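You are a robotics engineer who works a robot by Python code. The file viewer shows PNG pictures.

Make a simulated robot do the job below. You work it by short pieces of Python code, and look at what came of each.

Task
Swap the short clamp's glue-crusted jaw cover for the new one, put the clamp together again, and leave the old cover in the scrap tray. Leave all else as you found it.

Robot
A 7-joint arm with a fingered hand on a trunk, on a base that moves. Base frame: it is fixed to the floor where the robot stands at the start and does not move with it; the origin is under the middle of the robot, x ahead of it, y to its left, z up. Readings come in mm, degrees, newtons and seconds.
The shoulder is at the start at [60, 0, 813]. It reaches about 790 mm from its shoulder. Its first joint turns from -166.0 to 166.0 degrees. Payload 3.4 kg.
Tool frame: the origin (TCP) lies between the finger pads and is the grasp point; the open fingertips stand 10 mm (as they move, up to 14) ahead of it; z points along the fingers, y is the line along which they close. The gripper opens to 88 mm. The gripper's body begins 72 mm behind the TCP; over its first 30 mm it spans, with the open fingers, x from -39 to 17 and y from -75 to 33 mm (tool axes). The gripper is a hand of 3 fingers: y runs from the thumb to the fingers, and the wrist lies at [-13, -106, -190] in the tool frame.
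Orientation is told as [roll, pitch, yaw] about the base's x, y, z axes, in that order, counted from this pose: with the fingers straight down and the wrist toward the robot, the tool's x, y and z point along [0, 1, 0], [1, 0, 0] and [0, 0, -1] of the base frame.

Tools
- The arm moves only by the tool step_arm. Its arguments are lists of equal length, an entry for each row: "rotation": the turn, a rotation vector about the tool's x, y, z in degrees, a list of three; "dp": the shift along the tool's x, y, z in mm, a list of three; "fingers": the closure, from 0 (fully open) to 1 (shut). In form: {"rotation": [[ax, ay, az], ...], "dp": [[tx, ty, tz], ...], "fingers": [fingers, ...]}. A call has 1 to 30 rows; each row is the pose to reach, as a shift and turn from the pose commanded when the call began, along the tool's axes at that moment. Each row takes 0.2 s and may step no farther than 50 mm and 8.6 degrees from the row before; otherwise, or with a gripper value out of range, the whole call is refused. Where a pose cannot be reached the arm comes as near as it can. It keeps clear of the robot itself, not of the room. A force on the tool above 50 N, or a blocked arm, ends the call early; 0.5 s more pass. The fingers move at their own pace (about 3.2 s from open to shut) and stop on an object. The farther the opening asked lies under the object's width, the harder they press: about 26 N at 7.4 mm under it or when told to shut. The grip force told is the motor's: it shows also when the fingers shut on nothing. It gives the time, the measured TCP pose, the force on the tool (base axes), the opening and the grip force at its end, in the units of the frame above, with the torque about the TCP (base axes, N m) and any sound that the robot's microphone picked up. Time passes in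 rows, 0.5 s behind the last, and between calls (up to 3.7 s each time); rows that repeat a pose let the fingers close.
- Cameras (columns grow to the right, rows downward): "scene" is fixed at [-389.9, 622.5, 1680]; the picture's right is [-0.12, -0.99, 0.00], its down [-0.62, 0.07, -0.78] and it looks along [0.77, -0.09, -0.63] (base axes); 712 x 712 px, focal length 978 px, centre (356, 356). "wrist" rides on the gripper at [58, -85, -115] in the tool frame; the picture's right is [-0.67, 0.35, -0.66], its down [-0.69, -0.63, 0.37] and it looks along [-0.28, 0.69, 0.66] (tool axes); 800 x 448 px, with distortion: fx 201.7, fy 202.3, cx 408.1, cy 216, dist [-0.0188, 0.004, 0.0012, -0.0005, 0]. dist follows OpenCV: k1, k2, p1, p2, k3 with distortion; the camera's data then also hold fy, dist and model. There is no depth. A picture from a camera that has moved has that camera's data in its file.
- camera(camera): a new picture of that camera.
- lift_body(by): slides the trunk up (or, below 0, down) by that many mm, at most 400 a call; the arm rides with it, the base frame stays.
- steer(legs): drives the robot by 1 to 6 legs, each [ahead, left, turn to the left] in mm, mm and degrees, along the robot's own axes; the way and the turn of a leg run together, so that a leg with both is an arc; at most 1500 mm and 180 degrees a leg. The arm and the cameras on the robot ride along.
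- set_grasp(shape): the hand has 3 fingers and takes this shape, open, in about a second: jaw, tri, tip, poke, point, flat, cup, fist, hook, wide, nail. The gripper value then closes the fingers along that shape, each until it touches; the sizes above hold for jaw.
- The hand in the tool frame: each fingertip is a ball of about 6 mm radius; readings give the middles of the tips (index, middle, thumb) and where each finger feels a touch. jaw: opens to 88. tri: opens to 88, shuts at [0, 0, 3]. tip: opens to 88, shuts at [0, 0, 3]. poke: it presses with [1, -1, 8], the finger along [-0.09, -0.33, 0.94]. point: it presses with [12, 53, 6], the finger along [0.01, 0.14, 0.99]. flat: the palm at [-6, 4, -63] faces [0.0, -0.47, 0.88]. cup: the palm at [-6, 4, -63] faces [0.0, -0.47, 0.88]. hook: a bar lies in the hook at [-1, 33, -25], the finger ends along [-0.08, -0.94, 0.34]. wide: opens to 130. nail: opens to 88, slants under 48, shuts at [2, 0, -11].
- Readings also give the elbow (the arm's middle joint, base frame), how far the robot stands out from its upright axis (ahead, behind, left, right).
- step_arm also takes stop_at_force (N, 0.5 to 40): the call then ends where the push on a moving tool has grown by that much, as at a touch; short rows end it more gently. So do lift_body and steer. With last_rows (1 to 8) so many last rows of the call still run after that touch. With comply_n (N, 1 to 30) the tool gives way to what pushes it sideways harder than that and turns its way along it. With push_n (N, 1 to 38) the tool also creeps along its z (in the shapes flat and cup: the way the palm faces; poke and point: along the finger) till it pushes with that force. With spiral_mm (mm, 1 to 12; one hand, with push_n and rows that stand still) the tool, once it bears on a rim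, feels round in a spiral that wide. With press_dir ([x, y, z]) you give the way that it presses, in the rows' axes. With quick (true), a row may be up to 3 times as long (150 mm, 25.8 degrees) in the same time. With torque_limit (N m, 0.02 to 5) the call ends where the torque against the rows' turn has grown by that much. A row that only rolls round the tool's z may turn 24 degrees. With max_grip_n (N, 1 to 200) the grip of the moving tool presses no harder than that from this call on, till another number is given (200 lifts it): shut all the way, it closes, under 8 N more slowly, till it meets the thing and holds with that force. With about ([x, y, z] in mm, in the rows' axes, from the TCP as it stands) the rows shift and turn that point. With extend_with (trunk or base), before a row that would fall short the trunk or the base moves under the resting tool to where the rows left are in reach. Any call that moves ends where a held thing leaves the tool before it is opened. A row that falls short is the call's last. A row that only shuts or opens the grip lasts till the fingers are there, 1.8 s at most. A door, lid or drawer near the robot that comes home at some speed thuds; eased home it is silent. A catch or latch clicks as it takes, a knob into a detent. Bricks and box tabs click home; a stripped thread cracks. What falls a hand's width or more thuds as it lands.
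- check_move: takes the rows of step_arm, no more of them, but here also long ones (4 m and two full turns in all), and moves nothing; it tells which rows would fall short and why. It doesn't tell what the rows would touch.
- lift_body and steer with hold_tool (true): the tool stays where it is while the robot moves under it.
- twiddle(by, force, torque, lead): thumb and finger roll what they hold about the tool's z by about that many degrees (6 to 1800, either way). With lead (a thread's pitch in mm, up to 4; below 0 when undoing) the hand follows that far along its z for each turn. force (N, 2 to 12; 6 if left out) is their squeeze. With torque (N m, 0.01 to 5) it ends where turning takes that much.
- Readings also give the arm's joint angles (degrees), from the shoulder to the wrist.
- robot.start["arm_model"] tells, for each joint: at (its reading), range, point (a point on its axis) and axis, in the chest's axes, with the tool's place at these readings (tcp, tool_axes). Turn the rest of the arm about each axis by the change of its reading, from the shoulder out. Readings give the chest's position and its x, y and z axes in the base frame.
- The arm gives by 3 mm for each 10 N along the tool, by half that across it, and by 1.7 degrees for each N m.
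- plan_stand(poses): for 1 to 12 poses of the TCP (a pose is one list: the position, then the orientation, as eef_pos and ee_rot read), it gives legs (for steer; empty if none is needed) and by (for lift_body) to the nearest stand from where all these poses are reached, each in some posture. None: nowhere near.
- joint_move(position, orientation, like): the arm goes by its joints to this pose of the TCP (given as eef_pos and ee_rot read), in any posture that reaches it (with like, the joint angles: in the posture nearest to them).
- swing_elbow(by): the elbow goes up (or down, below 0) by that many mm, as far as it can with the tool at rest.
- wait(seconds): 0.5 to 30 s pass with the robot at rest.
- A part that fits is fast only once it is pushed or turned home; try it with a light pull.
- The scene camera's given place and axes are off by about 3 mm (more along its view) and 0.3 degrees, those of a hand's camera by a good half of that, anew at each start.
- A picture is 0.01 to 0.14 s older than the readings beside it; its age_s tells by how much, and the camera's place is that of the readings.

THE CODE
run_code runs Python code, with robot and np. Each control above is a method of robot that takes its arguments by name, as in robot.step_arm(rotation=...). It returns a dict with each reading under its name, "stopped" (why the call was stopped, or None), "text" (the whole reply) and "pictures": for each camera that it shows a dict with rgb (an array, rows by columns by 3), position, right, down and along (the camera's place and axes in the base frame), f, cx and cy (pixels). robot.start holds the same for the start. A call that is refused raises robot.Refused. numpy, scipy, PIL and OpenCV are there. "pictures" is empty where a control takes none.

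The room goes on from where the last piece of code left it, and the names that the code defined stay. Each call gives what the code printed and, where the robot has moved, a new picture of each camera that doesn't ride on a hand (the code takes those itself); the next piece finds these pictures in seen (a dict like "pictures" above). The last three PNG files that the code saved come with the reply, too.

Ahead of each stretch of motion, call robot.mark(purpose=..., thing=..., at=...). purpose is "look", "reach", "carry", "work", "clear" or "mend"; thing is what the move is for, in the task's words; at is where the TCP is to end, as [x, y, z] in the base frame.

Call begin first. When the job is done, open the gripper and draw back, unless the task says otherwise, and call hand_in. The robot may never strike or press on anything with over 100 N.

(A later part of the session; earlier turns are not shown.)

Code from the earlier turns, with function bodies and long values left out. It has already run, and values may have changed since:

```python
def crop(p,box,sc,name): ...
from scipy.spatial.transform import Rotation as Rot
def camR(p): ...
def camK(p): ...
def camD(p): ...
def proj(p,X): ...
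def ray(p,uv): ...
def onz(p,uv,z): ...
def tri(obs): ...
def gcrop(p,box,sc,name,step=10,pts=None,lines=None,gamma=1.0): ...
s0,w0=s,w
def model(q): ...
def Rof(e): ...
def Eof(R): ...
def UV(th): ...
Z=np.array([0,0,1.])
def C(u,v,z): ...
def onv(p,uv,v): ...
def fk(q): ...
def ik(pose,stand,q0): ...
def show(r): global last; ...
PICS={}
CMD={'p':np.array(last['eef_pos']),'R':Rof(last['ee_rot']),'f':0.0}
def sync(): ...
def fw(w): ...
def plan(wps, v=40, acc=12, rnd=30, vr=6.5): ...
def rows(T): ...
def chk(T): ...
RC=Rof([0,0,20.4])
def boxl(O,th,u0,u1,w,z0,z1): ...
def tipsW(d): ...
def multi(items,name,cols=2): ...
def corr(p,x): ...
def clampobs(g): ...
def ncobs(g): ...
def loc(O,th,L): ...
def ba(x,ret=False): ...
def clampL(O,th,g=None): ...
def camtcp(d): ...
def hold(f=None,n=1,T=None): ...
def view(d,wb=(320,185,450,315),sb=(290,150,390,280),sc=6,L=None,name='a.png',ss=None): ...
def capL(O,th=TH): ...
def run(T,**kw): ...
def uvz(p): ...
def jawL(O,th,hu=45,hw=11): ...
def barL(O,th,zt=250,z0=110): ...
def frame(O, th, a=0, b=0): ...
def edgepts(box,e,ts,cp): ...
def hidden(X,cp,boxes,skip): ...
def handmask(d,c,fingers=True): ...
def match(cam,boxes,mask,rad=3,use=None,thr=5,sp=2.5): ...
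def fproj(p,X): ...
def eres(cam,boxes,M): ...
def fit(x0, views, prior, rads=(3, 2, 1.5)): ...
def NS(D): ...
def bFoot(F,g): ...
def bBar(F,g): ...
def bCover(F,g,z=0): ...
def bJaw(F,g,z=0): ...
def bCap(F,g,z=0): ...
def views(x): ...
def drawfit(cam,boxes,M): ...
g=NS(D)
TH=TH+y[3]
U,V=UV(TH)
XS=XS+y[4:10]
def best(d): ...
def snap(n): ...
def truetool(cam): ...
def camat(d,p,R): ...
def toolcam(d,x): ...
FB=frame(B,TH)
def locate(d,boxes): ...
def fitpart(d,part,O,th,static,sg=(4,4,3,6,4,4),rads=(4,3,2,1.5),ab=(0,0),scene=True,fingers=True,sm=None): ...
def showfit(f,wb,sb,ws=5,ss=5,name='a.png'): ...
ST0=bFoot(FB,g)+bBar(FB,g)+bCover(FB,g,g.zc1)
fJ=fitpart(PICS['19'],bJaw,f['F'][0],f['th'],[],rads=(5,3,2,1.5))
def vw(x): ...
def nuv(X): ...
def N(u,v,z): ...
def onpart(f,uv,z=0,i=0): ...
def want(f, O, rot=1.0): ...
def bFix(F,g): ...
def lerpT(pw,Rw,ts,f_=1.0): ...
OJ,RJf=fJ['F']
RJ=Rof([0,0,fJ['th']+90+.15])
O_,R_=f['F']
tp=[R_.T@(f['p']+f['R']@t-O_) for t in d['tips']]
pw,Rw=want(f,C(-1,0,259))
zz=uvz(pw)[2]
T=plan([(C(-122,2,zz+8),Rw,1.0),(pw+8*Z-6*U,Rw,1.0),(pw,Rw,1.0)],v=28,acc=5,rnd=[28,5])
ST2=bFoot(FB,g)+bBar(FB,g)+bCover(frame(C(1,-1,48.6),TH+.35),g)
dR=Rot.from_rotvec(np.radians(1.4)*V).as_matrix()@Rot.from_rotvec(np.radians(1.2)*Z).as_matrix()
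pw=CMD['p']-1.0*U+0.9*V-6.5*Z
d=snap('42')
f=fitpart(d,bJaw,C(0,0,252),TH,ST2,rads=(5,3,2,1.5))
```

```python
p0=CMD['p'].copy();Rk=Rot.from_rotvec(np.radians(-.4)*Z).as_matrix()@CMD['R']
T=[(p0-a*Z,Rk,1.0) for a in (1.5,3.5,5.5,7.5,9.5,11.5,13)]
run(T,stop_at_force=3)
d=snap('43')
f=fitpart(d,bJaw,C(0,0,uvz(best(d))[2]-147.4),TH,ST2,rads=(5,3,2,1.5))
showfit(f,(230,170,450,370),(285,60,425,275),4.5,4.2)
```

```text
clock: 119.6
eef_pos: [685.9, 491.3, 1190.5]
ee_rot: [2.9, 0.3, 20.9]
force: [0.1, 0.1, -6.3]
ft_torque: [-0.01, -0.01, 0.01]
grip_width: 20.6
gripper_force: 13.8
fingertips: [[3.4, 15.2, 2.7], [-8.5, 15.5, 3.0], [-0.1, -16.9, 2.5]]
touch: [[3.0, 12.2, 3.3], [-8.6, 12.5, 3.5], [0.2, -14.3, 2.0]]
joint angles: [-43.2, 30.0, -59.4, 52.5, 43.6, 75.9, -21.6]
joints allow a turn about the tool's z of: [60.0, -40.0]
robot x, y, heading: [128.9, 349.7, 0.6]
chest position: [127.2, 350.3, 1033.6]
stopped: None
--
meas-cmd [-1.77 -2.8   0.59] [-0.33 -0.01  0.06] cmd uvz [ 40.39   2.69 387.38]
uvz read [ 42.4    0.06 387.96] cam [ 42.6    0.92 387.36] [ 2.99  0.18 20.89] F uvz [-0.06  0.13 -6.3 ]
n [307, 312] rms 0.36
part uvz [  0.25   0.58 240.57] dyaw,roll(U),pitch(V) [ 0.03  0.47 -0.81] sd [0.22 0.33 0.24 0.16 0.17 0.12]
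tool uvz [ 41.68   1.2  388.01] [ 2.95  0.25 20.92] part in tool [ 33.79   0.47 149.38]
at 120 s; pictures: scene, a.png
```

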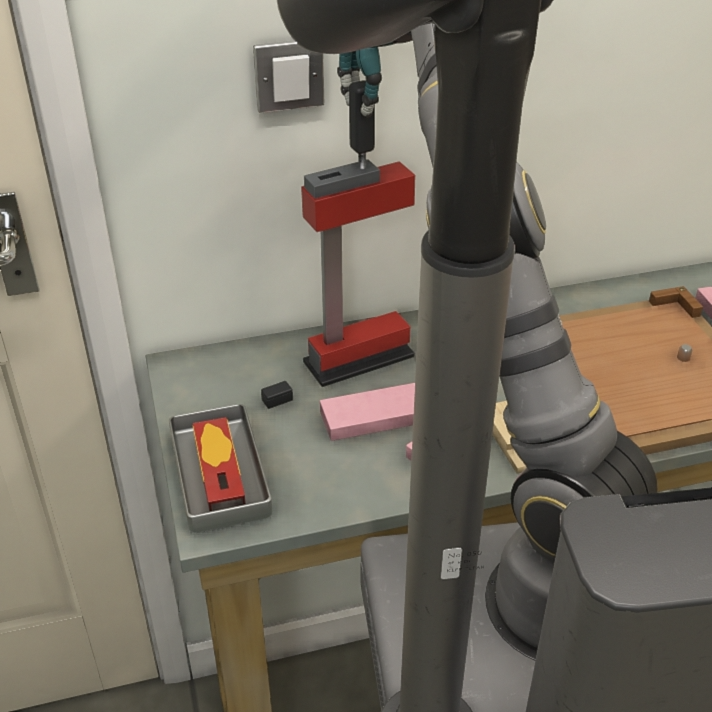

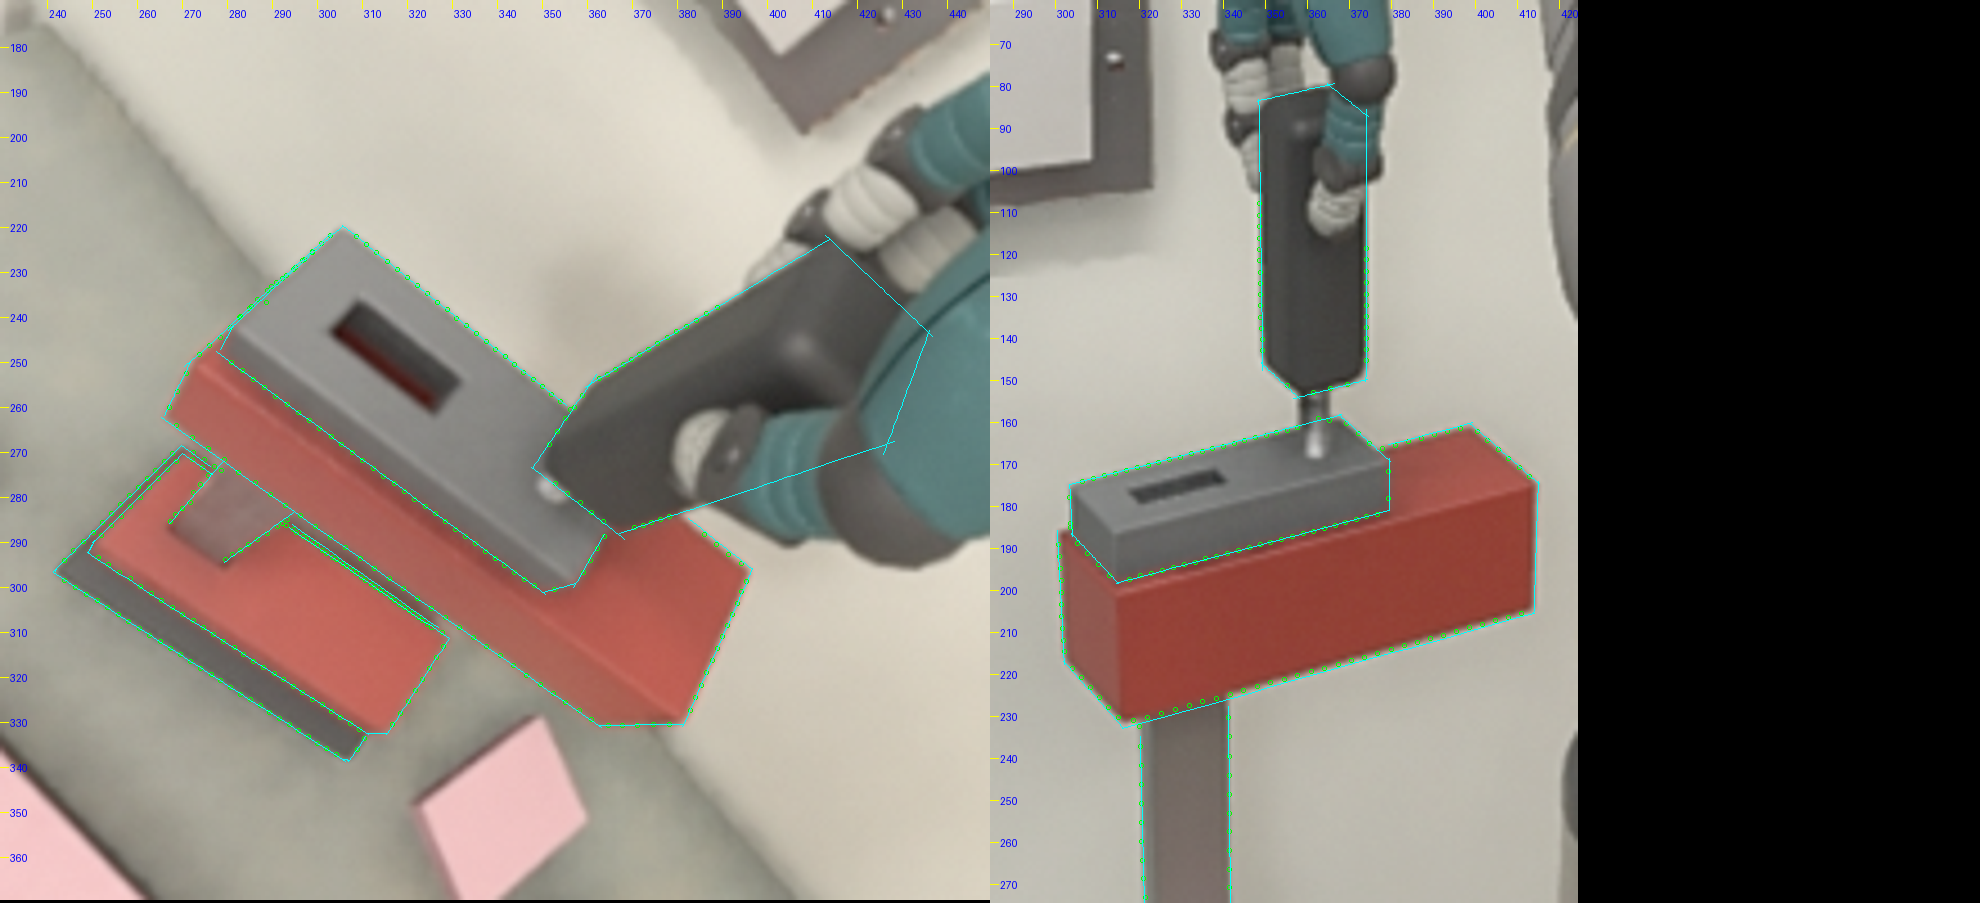

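```python
p0=CMD['p'].copy()
T=plan([(p0-20*Z+1.2*U-.4*V,Rk,1.0),(p0-62*Z+1.2*U-.4*V,Rk,1.0)],v=5,acc=4,rnd=5)
r=run(T,stop_at_force=5)
if not r['stopped']:
    T=plan([(p0-185*Z+1.2*U-.6*V,Rk,1.0)],v=13,acc=4)
    r=run(T)
    d=snap('44')
    f=fitpart(d,bJaw,C(0,0,uvz(best(d))[2]-147.4),TH,ST2,rads=(5,3,2,1.5))
    if not r['stopped'] and r['force'][2]<-3:
        p0=CMD['p'].copy()
        r=run([(p0-a*Z,Rk,1.0) for a in (2,4,5.5,7,8.5,10,11.5,13)],stop_at_force=8)
d=snap('45')
f=fitpart(d,bJaw,C(0,0,uvz(best(d))[2]-147),TH,ST2,rads=(5,3,2,1.5))
showfit(f,(250,140,470,360),(285,180,425,395),4,4.2)
```

```text
clock: 122.9
eef_pos: [686.9, 489.8, 1126.5]
ee_rot: [2.9, 0.3, 20.9]
force: [-0.2, 0.2, -6.1]
ft_torque: [0.0, -0.01, 0.0]
grip_width: 20.6
gripper_force: 14.4
fingertips: [[3.4, 15.2, 2.7], [-8.5, 15.5, 3.0], [-0.1, -16.9, 2.5]]
touch: [[4.0, 12.7, 3.0], [-9.4, 11.6, 2.7], [0.3, -14.2, 2.1]]
joint angles: [-51.5, 25.5, -59.2, 71.6, 40.2, 62.1, -26.6]
joints allow a turn about the tool's z of: [80.0, -60.0]
robot x, y, heading: [128.9, 349.7, 0.6]
chest position: [127.2, 350.3, 1033.6]
stopped: None
--
meas-cmd [-0.82 -3.04 -1.41] [-0.33 -0.01  0.06] cmd uvz [ 41.59   2.29 325.38]
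clock: 126.1
eef_pos: [687.5, 490.8, 1002.6]
ee_rot: [2.9, 0.2, 20.9]
force: [1.2, -0.2, -5.5]
ft_torque: [0.01, 0.0, -0.01]
grip_width: 19.9
gripper_force: 13.6
fingertips: [[5.8, 15.5, 3.0], [-9.8, 16.9, 4.1], [-0.1, -16.9, 2.5]]
touch: [[5.5, 12.3, 3.2], [-8.8, 13.5, 3.5], [-0.7, -13.3, 2.4]]
joint angles: [-52.3, 26.8, -53.4, 92.1, 48.4, 42.3, -39.0]
joints allow a turn about the tool's z of: [110.0, -80.0]
robot x, y, heading: [128.9, 349.7, 0.6]
chest position: [127.3, 350.3, 1033.9]
stopped: None
--
meas-cmd [-0.03 -1.97 -2.31] [-0.33 -0.11  0.06] cmd uvz [ 41.59   2.09 202.38]
uvz read [ 43.42   1.39 200.06] cam [ 43.15   1.26 202.21] [ 3.05  0.24 20.8 ] F uvz [ 0.6   1.06 -5.5 ]
n [277, 265] rms 0.31
part uvz [ 0.2   0.82 54.56] dyaw,roll(U),pitch(V) [ 0.85  0.99 -0.56] sd [0.19 0.23 0.24 0.16 0.18 0.13]
tool uvz [ 42.83   0.73 201.64] [ 2.9   0.24 20.88] part in tool [ 35.13   1.13 149.05]
clock: 128.4
eef_pos: [687.4, 490.3, 996.4]
ee_rot: [2.9, 0.2, 20.9]
force: [2.1, -0.6, -2.6]
ft_torque: [0.0, -0.05, 0.01]
grip_width: 20.2
gripper_force: 13.8
fingertips: [[5.8, 15.5, 3.0], [-8.9, 17.6, 3.7], [1.1, -16.7, 2.3]]
touch: [[6.0, 12.9, 2.3], [-9.5, 13.2, 2.6], [0.8, -12.8, 2.7]]
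joint angles: [-52.9, 28.0, -54.4, 92.8, 50.8, 41.9, -40.8]
joints allow a turn about the tool's z of: [110.0, -90.0]
robot x, y, heading: [128.9, 349.7, 0.6]
chest position: [127.0, 350.1, 1033.6]
stopped in row 8: the force on the tool changed by as much as was asked; the commanded pose now lies on the row's line, as far along as the tool got
stopped: stopped in row 8: the force on the tool changed by as much as was asked; the commanded pose now lies on the row's line, as far along as the tool got
--
meas-cmd [-0.13 -2.47  0.  ] [-0.33 -0.11  0.06] cmd uvz [ 41.59   2.09 193.86]
uvz read [ 43.86   1.12 193.86] cam [ 44.1    1.32 194.56] [ 3.03  0.22 20.89] F uvz [ 1.29  1.76 -2.6 ]
n [278, 267] rms 0.33
part uvz [-0.35  0.57 47.41] dyaw,roll(U),pitch(V) [ 0.6   0.58 -0.19] sd [0.19 0.28 0.25 0.17 0.21 0.13]
tool uvz [ 43.     0.73 194.18] [ 2.91  0.24 20.91] part in tool [ 35.85   0.91 148.77]
at 128 s; pictures: scene, a.png
```

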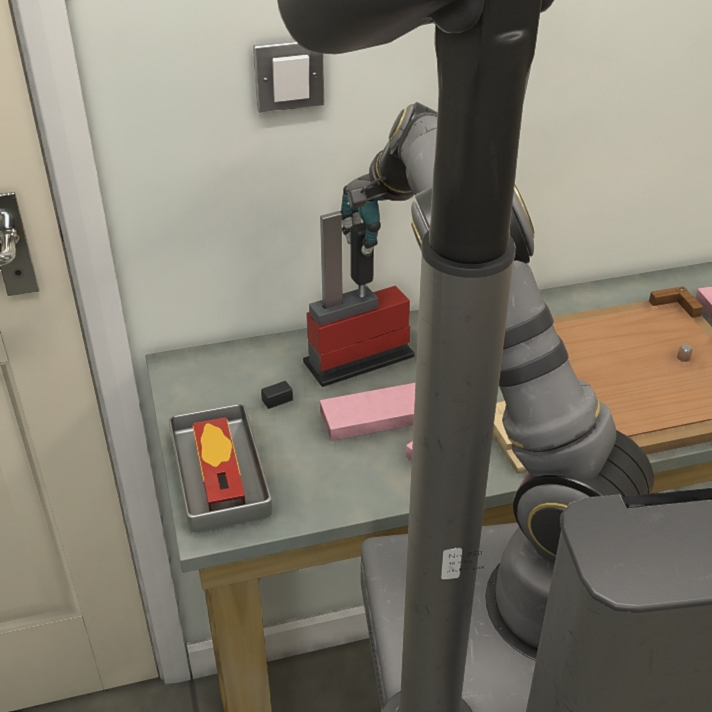

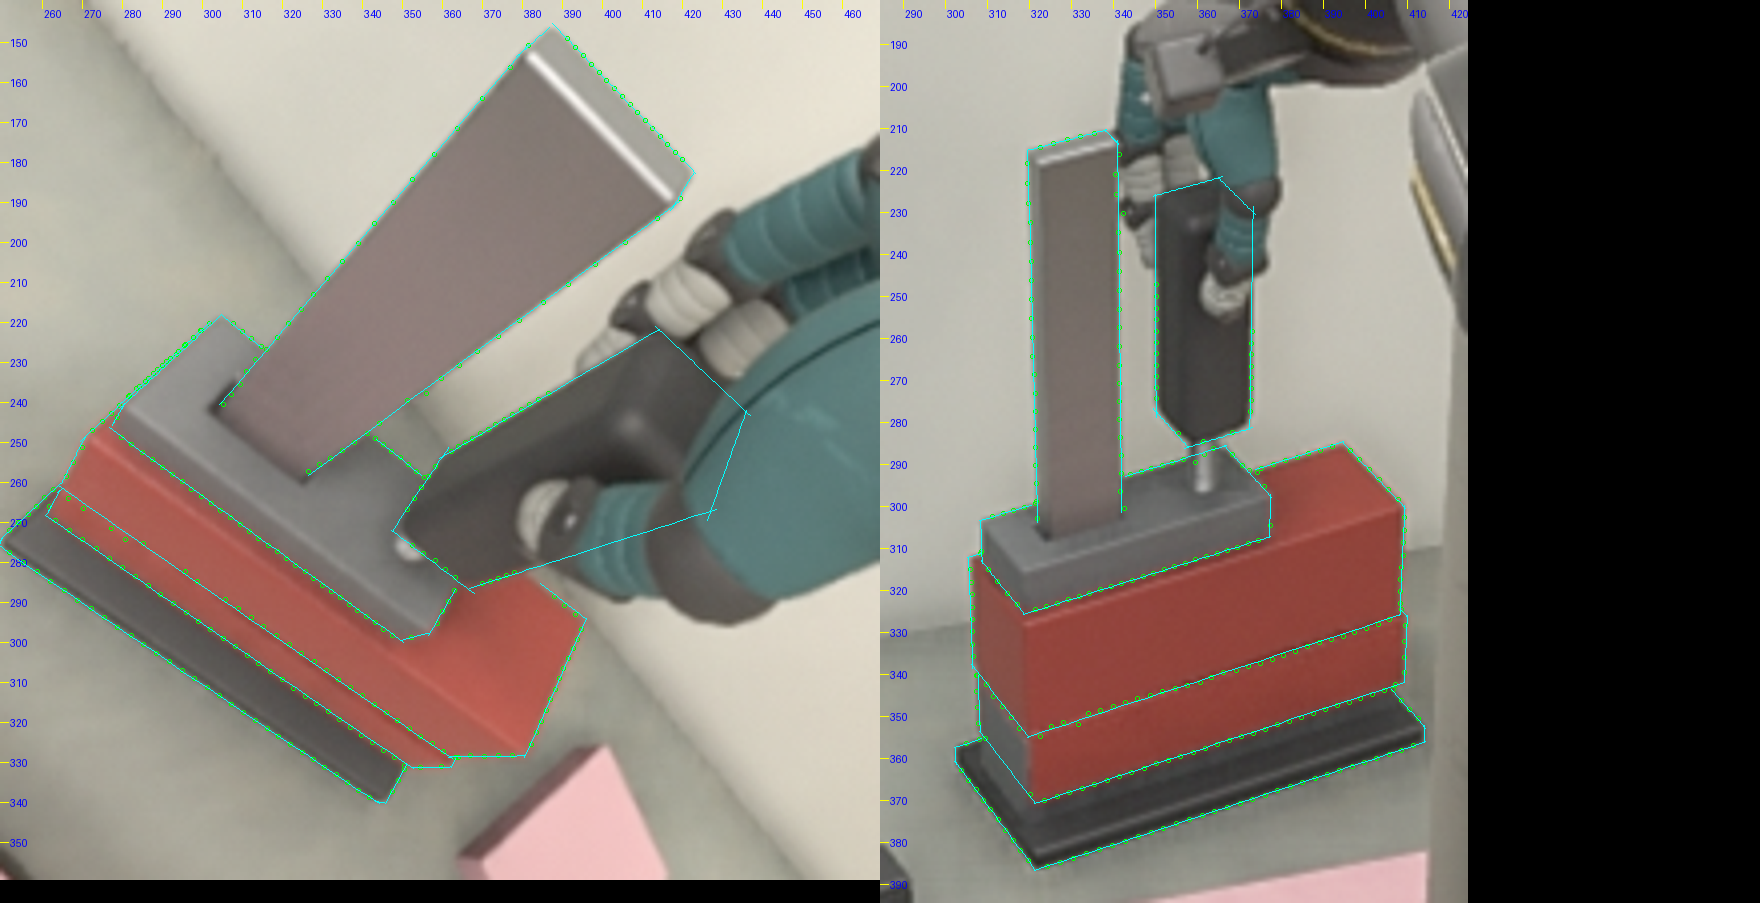

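```python
def vw(x):
    bx=bCap(frame(C(x[0],x[1],x[2]),TH+x[3]),g)
    return [(corr(d['s'],XS),bx,None,None)]+[(toolcam(PICS[k],np.zeros(6)),bx,handmask(PICS[k],'w'),None) for k in ('9',)]+[(PICS[k]['fit']['v'][0][0],bx,handmask(PICS[k],'w'),None) for k in ('38','37')]
x0=np.array([-98,-27,-1,3]);xk,sd,Ms=fit(x0,vw,lambda x:(x-x0)/[5,5,1.5,5],rads=(4,3,2,1.5));print(xk,sd)
OK_=C(*xk[:3]);UK,VK=UV(TH+xk[3]);RK=Rof([0,0,TH+xk[3]+90+.1])
robot.mark(purpose='clear',thing="short clamp's sliding jaw",at=C(44,1,232).tolist())
p0=CMD['p'].copy()
T=[(p0-1*Z,Rk,1.0),(p0-1*Z,Rk,fw(44))]
f_=CMD['f'];CMD['p'],CMD['f']=T[-1][0],fw(44)
T+=plan([(C(44,1,232),Rk,fw(44))],v=25,acc=12);CMD['p'],CMD['f']=p0,f_
run(T)
d=snap('46')
fj2=fitpart(d,bJaw,C(0,0,48),TH,ST2)
KG=OK_-1*UK+13.5*Z
robot.mark(purpose='reach',thing="short clamp's end cap",at=KG.tolist())
off=-1.3*U+0.5*V
T=plan([(C(44,0,280),RC,fw(44)),(C(-80,-20,280),RK,fw(44)),(KG+off+140*Z,RK,fw(44)),(KG+off+22*Z,RK,fw(42))],v=40,acc=11,rnd=[22,32,45])
assert 'every row is in reach' in robot.check_move(**rows(T))['text']
run(T)
d=snap('47')
f=fitpart(d,bCap,OK_,TH+xk[3],[],sg=(2,2,.7,2,.1,.1),scene=False)
showfit(f,(320,190,450,320),6)
```

```text
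n [24, 32, 32, 90] rms 0.4
[-98.21 -26.8   -1.54   2.2 ] [0.12 0.09 0.18 0.3 ]
clock: 131.1
eef_pos: [687.3, 487.2, 1031.3]
ee_rot: [2.9, 0.2, 20.9]
force: [-0.3, 0.0, 0.6]
ft_torque: [0.0, -0.01, 0.0]
grip_width: 43.7
gripper_force: 0.0
fingertips: [[4.6, 27.7, 3.2], [-8.5, 28.3, 3.8], [-0.2, -28.1, 2.2]]
joint angles: [-53.7, 26.1, -56.8, 88.6, 46.3, 46.8, -36.4]
joints allow a turn about the tool's z of: [100.0, -80.0]
robot x, y, heading: [128.9, 349.7, 0.6]
chest position: [126.7, 350.1, 1033.7]
stopped: None
--
meas-cmd [-0.04 -2.93 -3.24] [-0.33 -0.11  0.06] cmd uvz [ 44.   1. 232.]
uvz read [ 46.73  -0.05 228.76] cam [ 46.53  -0.52 230.11] [ 2.97  0.22 20.83] F uvz [-0.1  -0.28  0.6 ]
n [274, 279] rms 0.32
part uvz [-0.4   0.34 47.53] dyaw,roll(U),pitch(V) [ 0.66  0.25 -0.07] sd [0.19 0.25 0.24 0.17 0.15 0.11]
tool uvz [ 45.59  -0.49 229.75] [ 2.9   0.24 20.88] part in tool [ 36.69   2.06 184.32]
clock: 135.5
eef_pos: [612.1, 616.5, 834.9]
ee_rot: [-0.1, -0.2, 22.4]
force: [-0.3, 0.3, 0.5]
ft_torque: [0.0, -0.03, -0.01]
grip_width: 42.7
gripper_force: 0.2
fingertips: [[4.5, 26.5, 3.3], [-8.9, 27.3, 2.7], [-0.2, -28.1, 2.2]]
joint angles: [-56.7, 35.1, -28.8, 107.4, 55.7, 7.8, -37.4]
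joints allow a turn about the tool's z of: [120.0, -130.0]
robot x, y, heading: [128.9, 349.7, 0.6]
chest position: [126.9, 350.9, 1032.7]
stopped: None
--
meas-cmd [ 0.52  0.31 -1.6 ] [-0.1  -0.2  -0.19] cmd uvz [-100.51  -26.34   33.96]
uvz read [-100.62  -25.74   32.36] cam [-100.57  -25.13   33.45] [-0.2  -0.   22.31] F uvz [-0.39 -0.18  0.5 ]
n [29] rms 0.12
part uvz [-99.14 -26.93  -1.61] dyaw,roll(U),pitch(V) [1.89 0.   0.  ] sd [0.71 0.81 0.62 0.91 0.1  0.1 ]
tool uvz [-100.48  -25.42   32.96] [-0.15 -0.1  22.36] part in tool [-1.19 -1.62 34.57]
at 135 s; pictures: scene, a.png
```

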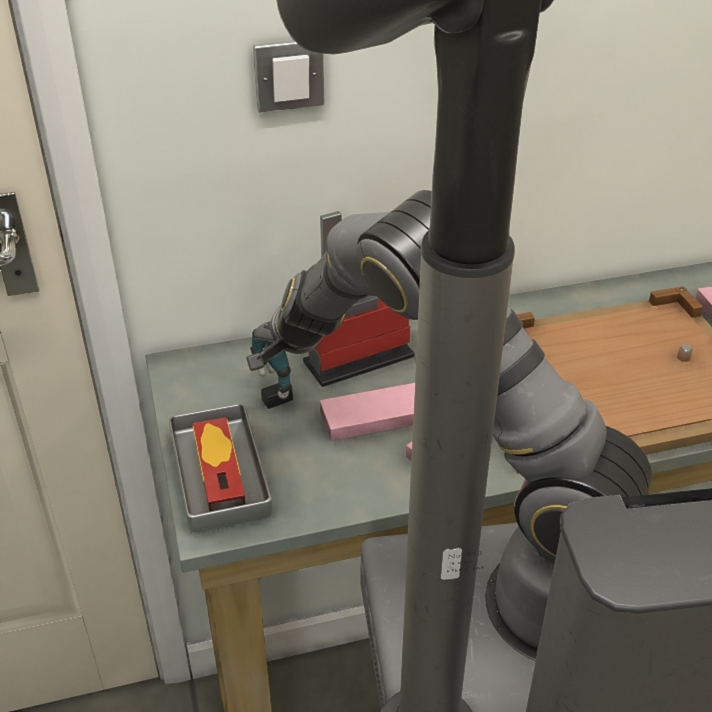

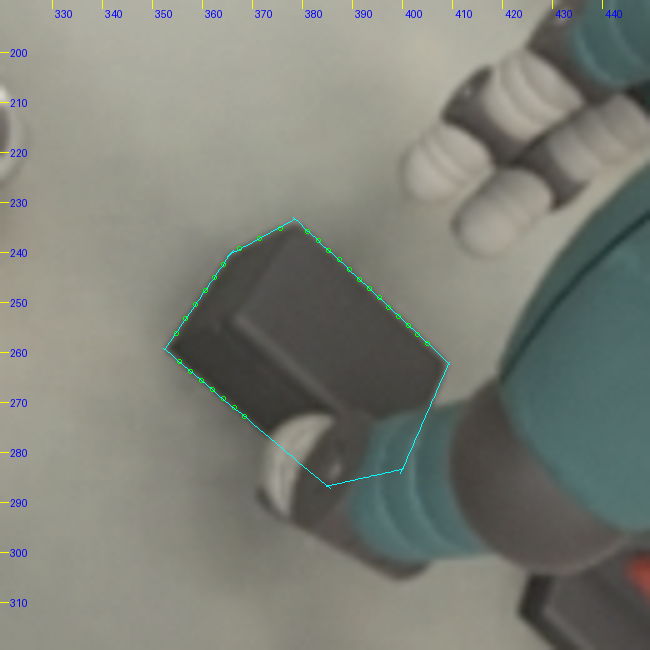

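```python
T=plan([(CMD['p']-21.5*Z-1.3*V,RK,fw(32))],v=13,acc=7)
T+=hold(1.0,3,T)
r=run(T,max_grip_n=13)
d=snap('48')
f=fitpart(d,bCap,f['F'][0],f['th'],[],sg=(2,2,.7,3,.5,.5),scene=False)
assert 16<r['grip_width']<23
robot.mark(purpose='carry',thing="short clamp's end cap",at=C(-1,0,248).tolist())
pw,Rw=want(f,C(-1.5,0,257),rot=1);print(uvz(pw),Eof(Rw))
T=plan([(CMD['p']+140*Z,RK,1.0),(C(-78,-19,284),Rw,1.0),(pw+14*Z,Rw,1.0),(pw,Rw,1.0)],v=38,acc=7,rnd=[45,30,7])
run(T)
d=snap('49')
ST3=ST2+bJaw(fj2['F'],g)
f=fitpart(d,bCap,best(d)+Rof(d['e'])@(f['R'].T@(f['F'][0]-f['p'])),TH,ST3,sg=(2,2,1,4,2,2),fingers=False)
showfit(f,(320,190,450,320),(295,170,375,260),6,9)
```

```text
clock: 138.0
eef_pos: [610.1, 613.7, 815.4]
ee_rot: [-0.1, -0.2, 22.3]
force: [-0.5, -0.3, -0.2]
mean force: [0.12, 0.06, -0.02]
ft_torque: [-0.01, -0.01, -0.01]
grip_width: 18.8
gripper_force: 12.8
fingertips: [[5.4, 13.5, 3.2], [-9.0, 14.5, 2.8], [-0.2, -14.7, 2.4]]
touch: [[4.7, 9.9, 3.5], [-9.5, 11.5, 3.3], [0.0, -12.3, 2.5]]
joint angles: [-48.8, 36.0, -19.3, 107.9, 57.2, 2.6, -41.6]
joints allow a turn about the tool's z of: [0.0, -130.0]
robot x, y, heading: [128.9, 349.7, 0.6]
chest position: [126.9, 350.9, 1032.7]
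stopped: None
--
meas-cmd [-0.26 -2.04  0.4 ] [-0.1  -0.2  -0.29] cmd uvz [-100.51  -27.64   12.46]
uvz read [-98.69 -28.59  12.86] cam [-98.19 -27.64  11.69] [-0.25 -0.13 22.31] F uvz [-0.01  0.13 -0.02]
n [13] rms 0.3
part uvz [-97.35 -28.69  -1.66] dyaw,roll(U),pitch(V) [ 3.49  0.01 -0.01] sd [0.72 0.9  0.68 1.65 0.5  0.5 ]
tool uvz [-98.66 -27.9   12.31] [-0.17 -0.16 22.3 ] part in tool [-1.23 -0.87 13.97]
[ -4.61   1.13 271.12] [ 0.01  0.01 19.1 ]
clock: 141.7
eef_pos: [669.7, 534.3, 1074.5]
ee_rot: [0.0, -0.1, 19.0]
force: [0.1, -0.1, 0.6]
ft_torque: [-0.04, -0.01, -0.02]
grip_width: 18.7
gripper_force: 12.8
fingertips: [[5.4, 13.5, 3.2], [-9.0, 14.5, 2.8], [-0.2, -14.7, 2.4]]
touch: [[5.0, 9.9, 2.5], [-8.9, 11.0, 3.0], [-0.4, -12.4, 2.0]]
joint angles: [-67.4, 26.1, -65.2, 84.1, 36.4, 49.5, -21.2]
joints allow a turn about the tool's z of: [90.0, -80.0]
robot x, y, heading: [128.9, 349.7, 0.6]
chest position: [126.9, 350.7, 1032.4]
stopped: None
--
meas-cmd [-0.91 -1.46  0.84] [-0.01 -0.11 -0.1 ] cmd uvz [ -4.61   1.13 271.12]
uvz read [ -3.55  -0.22 271.96] cam [ -3.41   1.41 271.82] [ 0.08 -0.11 18.91] F uvz [0.13 0.06 0.6 ]
n [271, 293] rms 0.31
part uvz [ -1.99  -0.92 258.08] dyaw,roll(U),pitch(V) [-0.1   0.38  0.39] sd [0.37 0.66 0.58 1.44 1.74 1.33]
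tool uvz [ -3.12   0.18 271.73] [ 0.02 -0.05 18.97] part in tool [-1.15 -1.08 13.65]
at 142 s; pictures: scene, a.png
```

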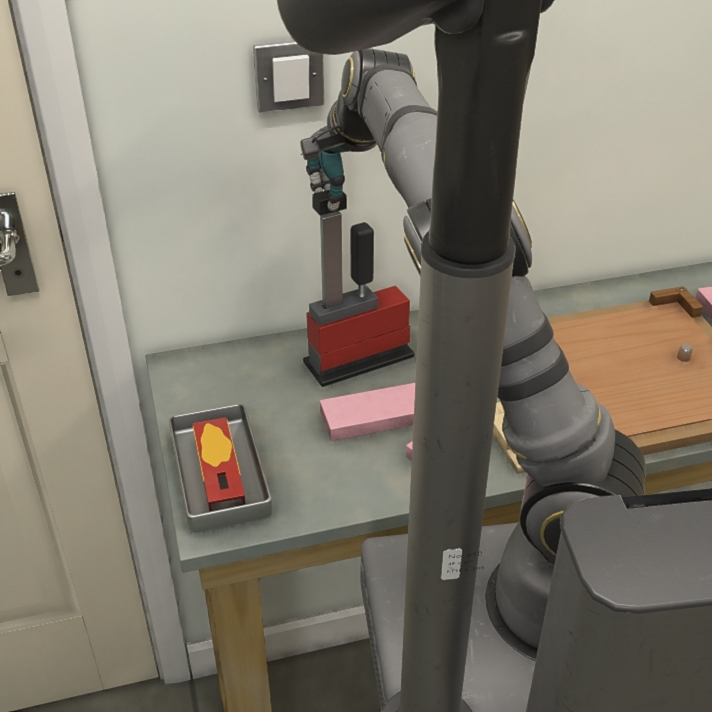

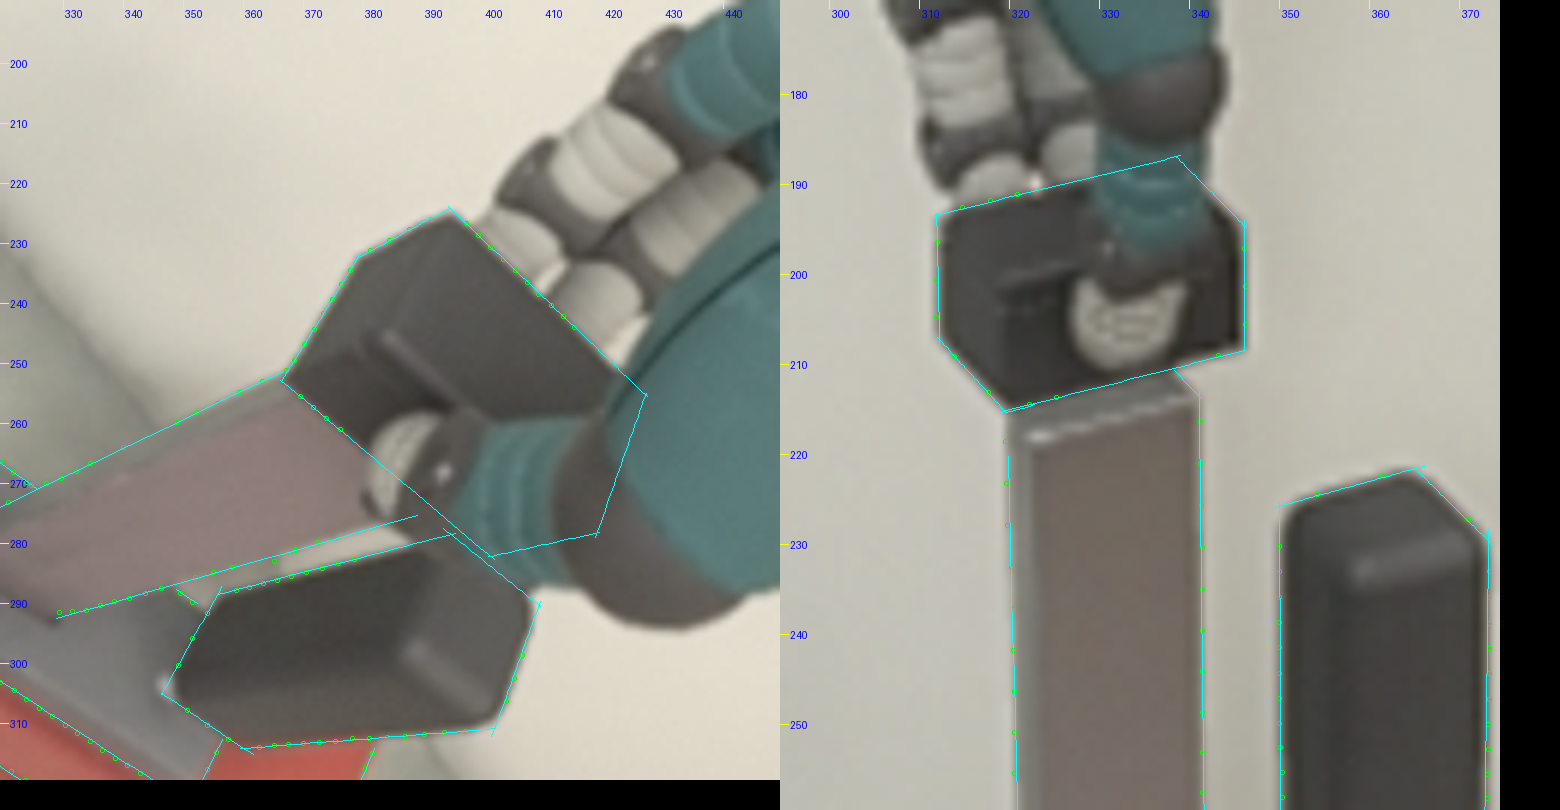

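```python
for k,z in (('5',234.6),('6',243)): fitpart(PICS[k],bCap,C(0,0,z),TH,ST0+bJaw(FB,g,g.zc1),sg=(2,2,1,4,2,2),fingers=False)
pw,Rw=want(f,C(-0.5,-0.1,251.5),rot=0)
run(lerpT(pw,Rw,(.3,.65,.9,1)))
d=snap('50')
f=fitpart(d,bCap,best(d)+Rof(d['e'])@(f['R'].T@(f['F'][0]-f['p'])),TH,ST3,sg=(2,2,1,4,2,2),fingers=False)
showfit(f,(320,190,450,320),(295,170,375,260),6,9)
```

```text
n [277, 287] rms 0.28
part uvz [  0.02   0.07 234.77] dyaw,roll(U),pitch(V) [ 0.22  0.3  -0.07] sd [0.36 0.67 0.59 1.48 1.77 1.36]
tool uvz [ -1.13  -0.67 247.43] [-0.18 -0.06 20.53] part in tool [-1.11  0.73 12.67]
n [275, 288] rms 0.28
part uvz [  0.33   0.14 242.65] dyaw,roll(U),pitch(V) [-1.24  0.29 -0.13] sd [0.36 0.68 0.58 1.48 1.78 1.35]
tool uvz [ -0.49  -0.66 255.5 ] [-0.16  0.01 20.48] part in tool [-0.78  0.8  12.85]
clock: 142.6
eef_pos: [672.0, 533.6, 1068.3]
ee_rot: [0.0, -0.1, 19.0]
force: [0.0, 0.3, 0.2]
ft_torque: [0.01, 0.01, -0.01]
grip_width: 18.7
gripper_force: 13.3
fingertips: [[5.4, 13.5, 3.2], [-9.0, 14.5, 2.8], [-0.2, -14.7, 2.4]]
touch: [[4.5, 9.9, 2.6], [-9.0, 11.4, 2.9], [0.3, -11.6, 1.9]]
joint angles: [-67.1, 26.3, -64.7, 85.0, 36.8, 48.4, -21.8]
joints allow a turn about the tool's z of: [90.0, -80.0]
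robot x, y, heading: [128.9, 349.7, 0.6]
chest position: [127.0, 350.7, 1032.4]
stopped: None
--
meas-cmd [ 0.11 -1.05  1.22] [-0.01 -0.11 -0.1 ] cmd uvz [ -3.11   1.95 264.54]
uvz read [ -2.09   1.69 265.76] cam [ -3.45  -0.06 265.26] [ 0.   -0.14 18.88] F uvz [-0.28  0.1   0.2 ]
n [273, 292] rms 0.32
part uvz [ -0.79  -0.34 251.81] dyaw,roll(U),pitch(V) [-0.38  0.32  0.23] sd [0.36 0.63 0.57 1.44 1.75 1.33]
tool uvz [ -1.91   0.87 265.39] [-0.04 -0.11 18.97] part in tool [-1.13 -1.21 13.58]
at 143 s; pictures: scene, a.png
```

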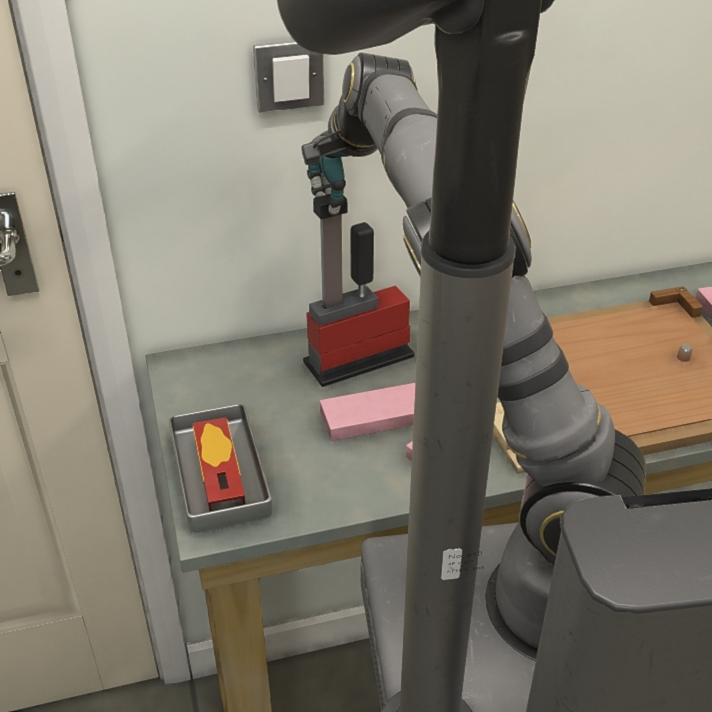

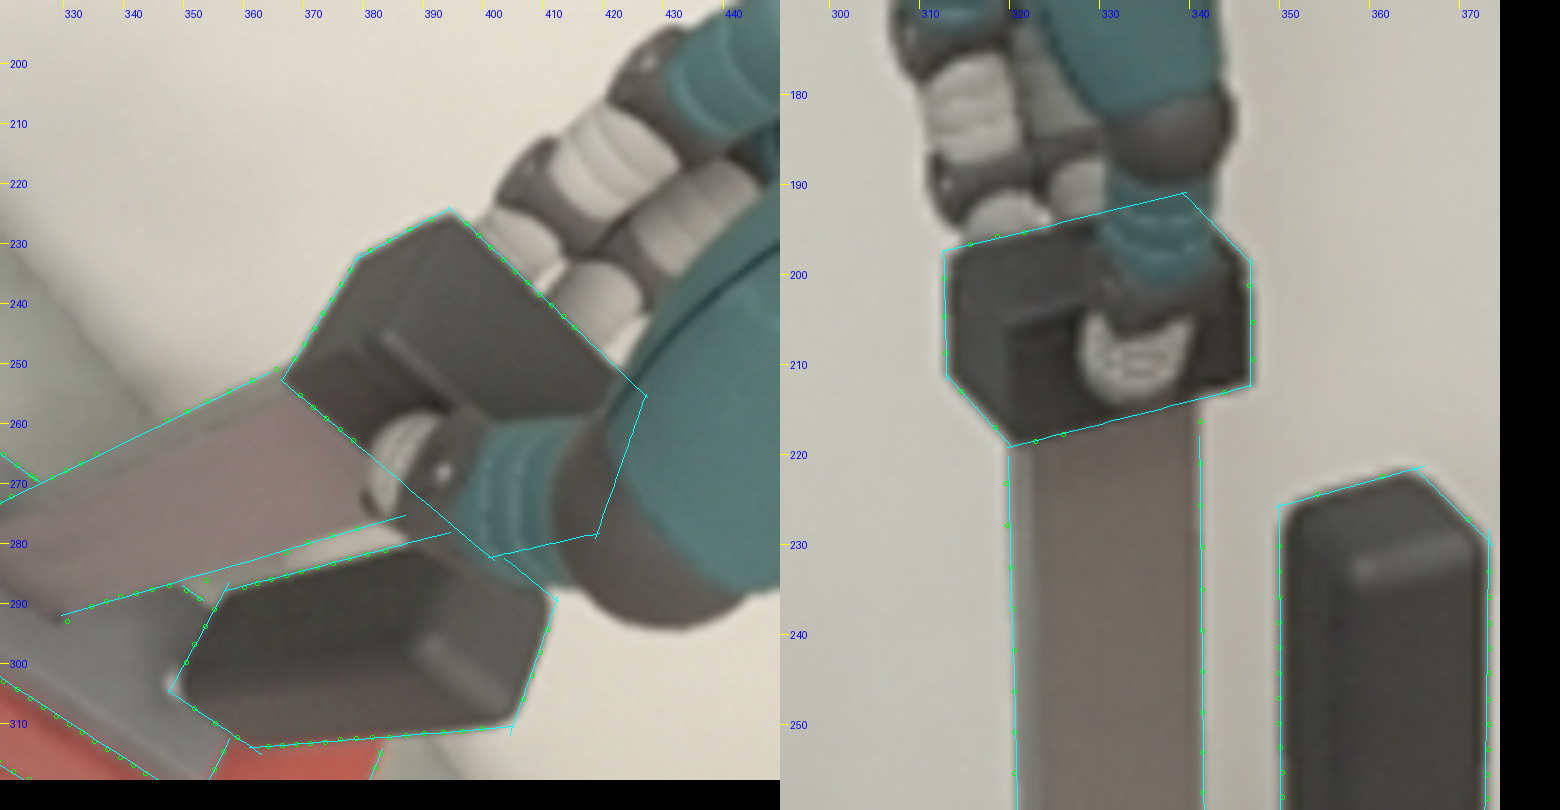

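```python
p0=CMD['p']+.6*U+.35*V;Rk=CMD['R']
T=[(p0-a*Z,Rk,1.0) for a in (1,2.3,3.8,5.5,7.5,9.5,11.5,13.5,15.5,17,18.5)]
run(T,stop_at_force=5)
d=snap('51')
f=fitpart(d,bCap,best(d)+Rof(d['e'])@(f['R'].T@(f['F'][0]-f['p'])),TH,ST3,sg=(2,2,2,4,2,2),fingers=False)
showfit(f,(320,190,450,320),(295,170,375,260),6,9)
```

```text
clock: 145.7
eef_pos: [672.2, 532.9, 1050.5]
ee_rot: [0.0, -0.2, 19.0]
force: [2.6, 0.4, 3.6]
ft_torque: [-0.02, -0.05, 0.04]
grip_width: 18.3
gripper_force: 12.9
fingertips: [[5.4, 13.5, 3.2], [-9.0, 14.5, 2.8], [-0.2, -14.7, 2.4]]
touch: [[5.2, 10.5, 3.8], [-10.3, 10.8, 3.7], [0.0, -11.4, 2.7]]
joint angles: [-66.9, 26.2, -63.4, 87.8, 37.5, 45.4, -23.0]
joints allow a turn about the tool's z of: [90.0, -90.0]
robot x, y, heading: [128.9, 349.7, 0.6]
chest position: [127.0, 350.7, 1032.4]
heard: snap
stopped in row 11: the force on the tool changed by as much as was asked; the commanded pose now lies on the row's line, as far along as the tool got
stopped: stopped in row 11: the force on the tool changed by as much as was asked; the commanded pose now lies on the row's line, as far along as the tool got
--
meas-cmd [-0.23 -1.3   0.  ] [-0.01 -0.21 -0.1 ] cmd uvz [ -2.51   2.3  247.96]
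uvz read [ -1.37   1.63 247.96] cam [ -0.49   0.32 247.02] [ 0.03 -0.06 18.98] F uvz [0.53 2.58 3.6 ]
n [277, 287] rms 0.32
part uvz [  0.03   0.09 234.61] dyaw,roll(U),pitch(V) [0.   0.41 0.01] sd [0.39 0.73 0.7  1.49 1.76 1.37]
tool uvz [ -1.24   0.96 247.68] [ 0.   -0.1  18.99] part in tool [-1.28 -0.86 13.07]
at 146 s; pictures: scene, a.png
```

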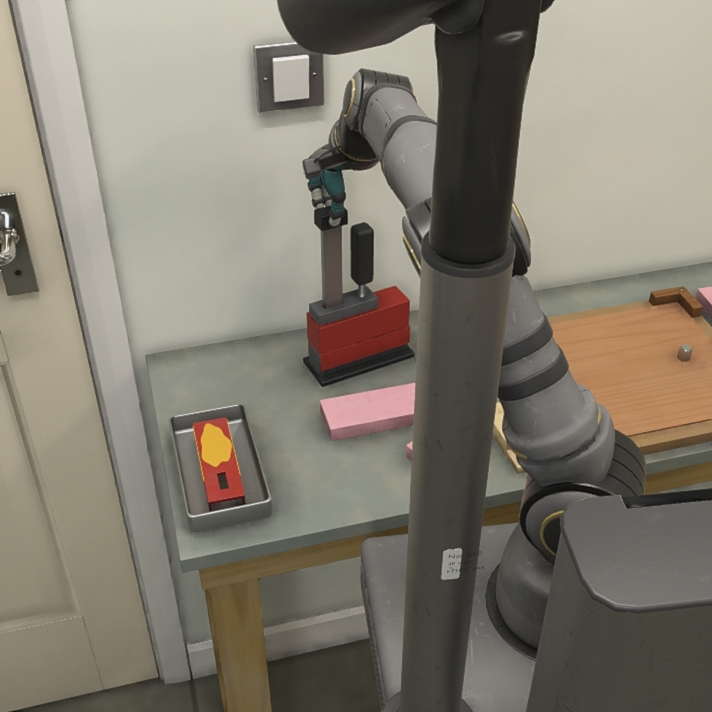

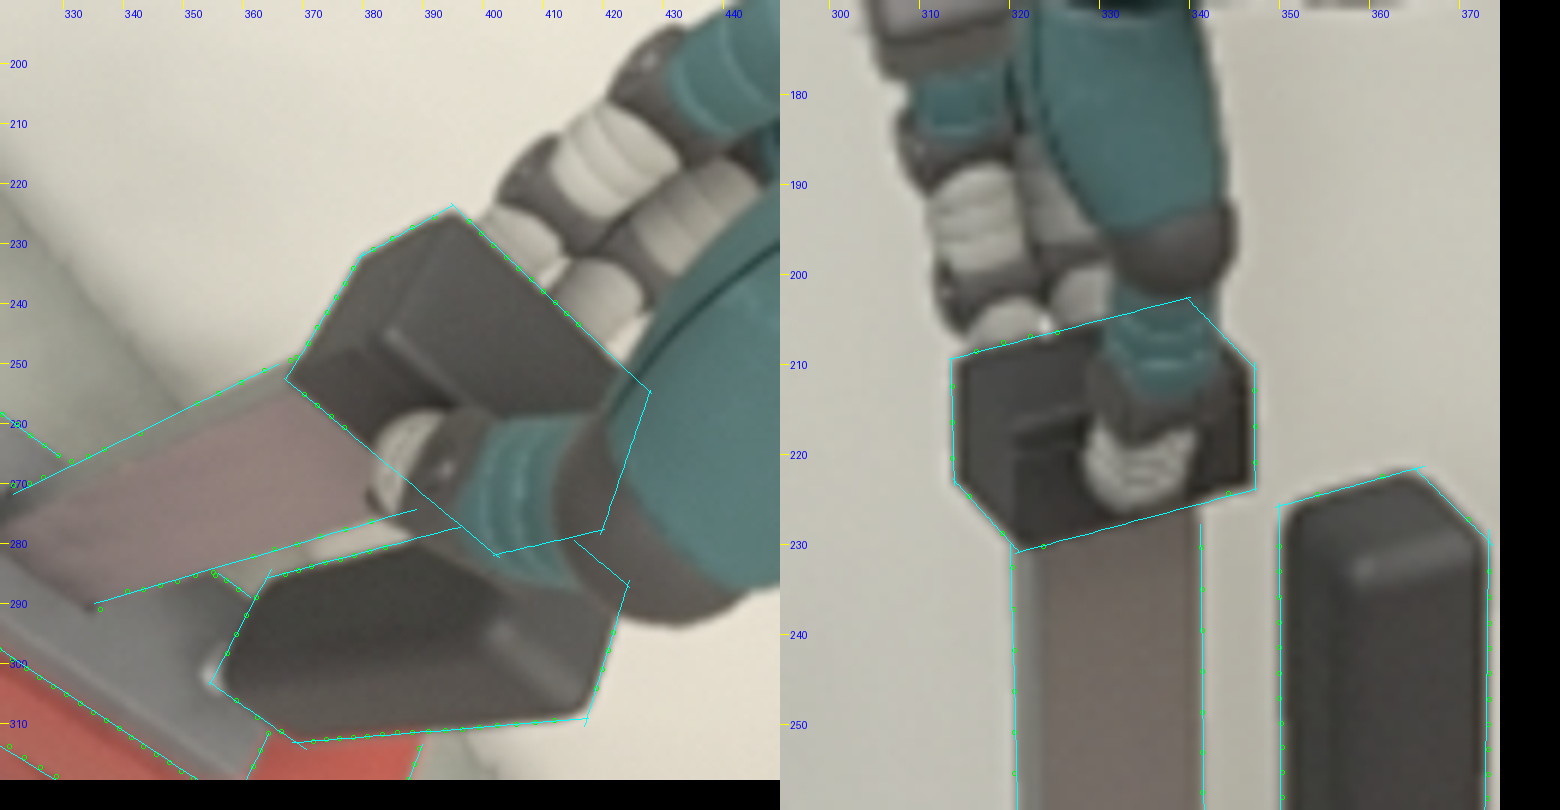

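```python
p0=CMD['p'].copy()
robot.mark(purpose='work',thing="short clamp's end cap",at=(p0+1*Z).tolist())
run([(p0+a*Z,Rk,1.0) for a in (1.3,2.6,2.6,2.6,2.6)])
d=snap('52')
f=fitpart(d,bCap,C(0,0,234.6),TH,ST3,sg=(2,2,2,4,2,2),fingers=False)
```

```text
clock: 146.8
eef_pos: [671.7, 532.0, 1051.0]
ee_rot: [0.0, 0.0, 19.0]
force: [-1.5, 0.3, -2.9]
mean force: [-0.77, 0.45, -2.26]
ft_torque: [0.03, 0.02, 0.02]
grip_width: 18.3
gripper_force: 12.9
fingertips: [[5.4, 13.5, 3.2], [-9.0, 14.5, 2.8], [-0.2, -14.7, 2.4]]
touch: [[4.9, 11.2, 3.1], [-10.4, 11.2, 2.6], [0.0, -11.6, 2.1]]
joint angles: [-66.6, 26.4, -63.3, 87.4, 37.5, 45.8, -22.9]
joints allow a turn about the tool's z of: [90.0, -80.0]
robot x, y, heading: [128.9, 349.7, 0.6]
chest position: [127.0, 350.8, 1032.4]
stopped: None
--
meas-cmd [-0.73 -2.2  -2.1 ] [-0.01 -0.01 -0.1 ] cmd uvz [ -2.51   2.3  250.56]
uvz read [ -0.7    0.85 248.46] cam [  0.47   0.24 248.11] [ 0.1  -0.03 18.89] F uvz [-0.69 -0.57 -2.26]
n [281, 287] rms 0.33
part uvz [  0.05   0.06 234.67] dyaw,roll(U),pitch(V) [-0.07  0.33  0.03] sd [0.38 0.71 0.67 1.49 1.75 1.36]
tool uvz [ -1.12   1.2  248.46] [ 0.03  0.01 18.97] part in tool [-1.21 -1.11 13.79]
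at 147 s; pictures: scene
```

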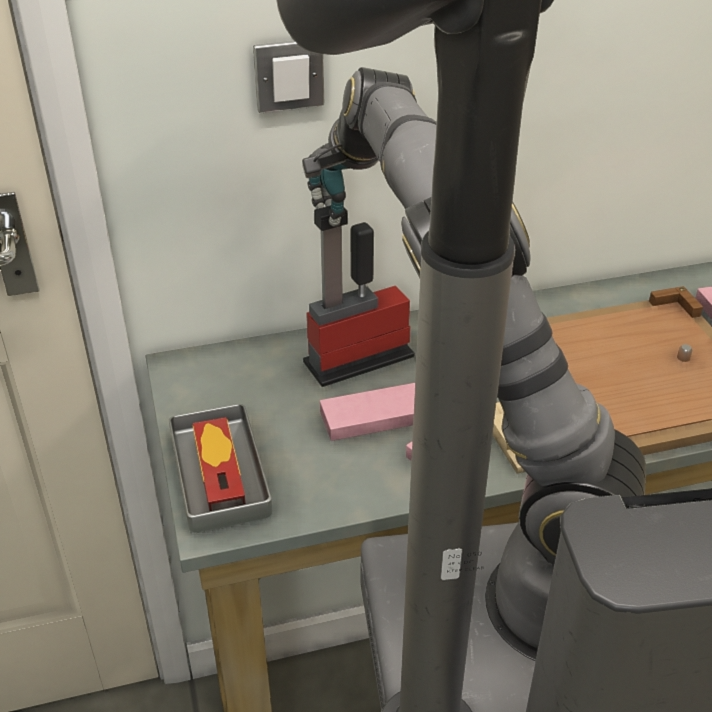

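```python
END=C(70,-120,350)
robot.mark(purpose='clear',thing="short clamp",at=END.tolist())
T=hold(fw(50),1);CMD['f']=fw(50)
T+=plan([(C(-2,0,305),Rk,fw(60)),(END,Rk,0.0)],v=32,acc=10,rnd=25)
assert 'every row is in reach' in robot.check_move(**rows(T))['text']
run(T)
d=snap('53')
multi([(s0,(140,185,440,545),3,dict(step=0)),(d['s'],(140,185,440,545),3,dict(step=0))],'a.png')
gcrop(d['w'],(0,0,800,448),1.6,'b.png',step=0)
multi([(s0,(295,275,425,395),6,dict(gamma=.7)),(d['s'],(295,275,425,395),6,dict(gamma=.7))],'c.png')
```

```text
clock: 150.9
eef_pos: [580.8, 422.2, 1151.0]
ee_rot: [0.0, -0.2, 19.0]
force: [0.6, -0.2, -0.6]
ft_torque: [0.03, -0.01, -0.01]
grip_width: 86.2
gripper_force: 0.1
fingertips: [[5.1, 48.9, 2.6], [-9.2, 50.0, 4.2], [1.0, -49.0, 0.9]]
joint angles: [-77.9, -22.1, -55.9, 97.4, -21.0, 58.1, 4.7]
joints allow a turn about the tool's z of: [120.0, -100.0]
robot x, y, heading: [128.9, 349.7, 0.6]
chest position: [127.2, 350.0, 1033.2]
stopped: None
--
meas-cmd [-2.06 -1.58 -1.54] [-0.01 -0.21 -0.1 ] cmd uvz [  70. -120.  350.]
uvz read [  70.76 -122.48  348.46] cam [  70.25 -121.98  350.46] [-0.05 -0.24 18.84] F uvz [ 0.4   0.49 -0.6 ]
at 151 s; pictures: scene, a.png, b.png, c.png
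```

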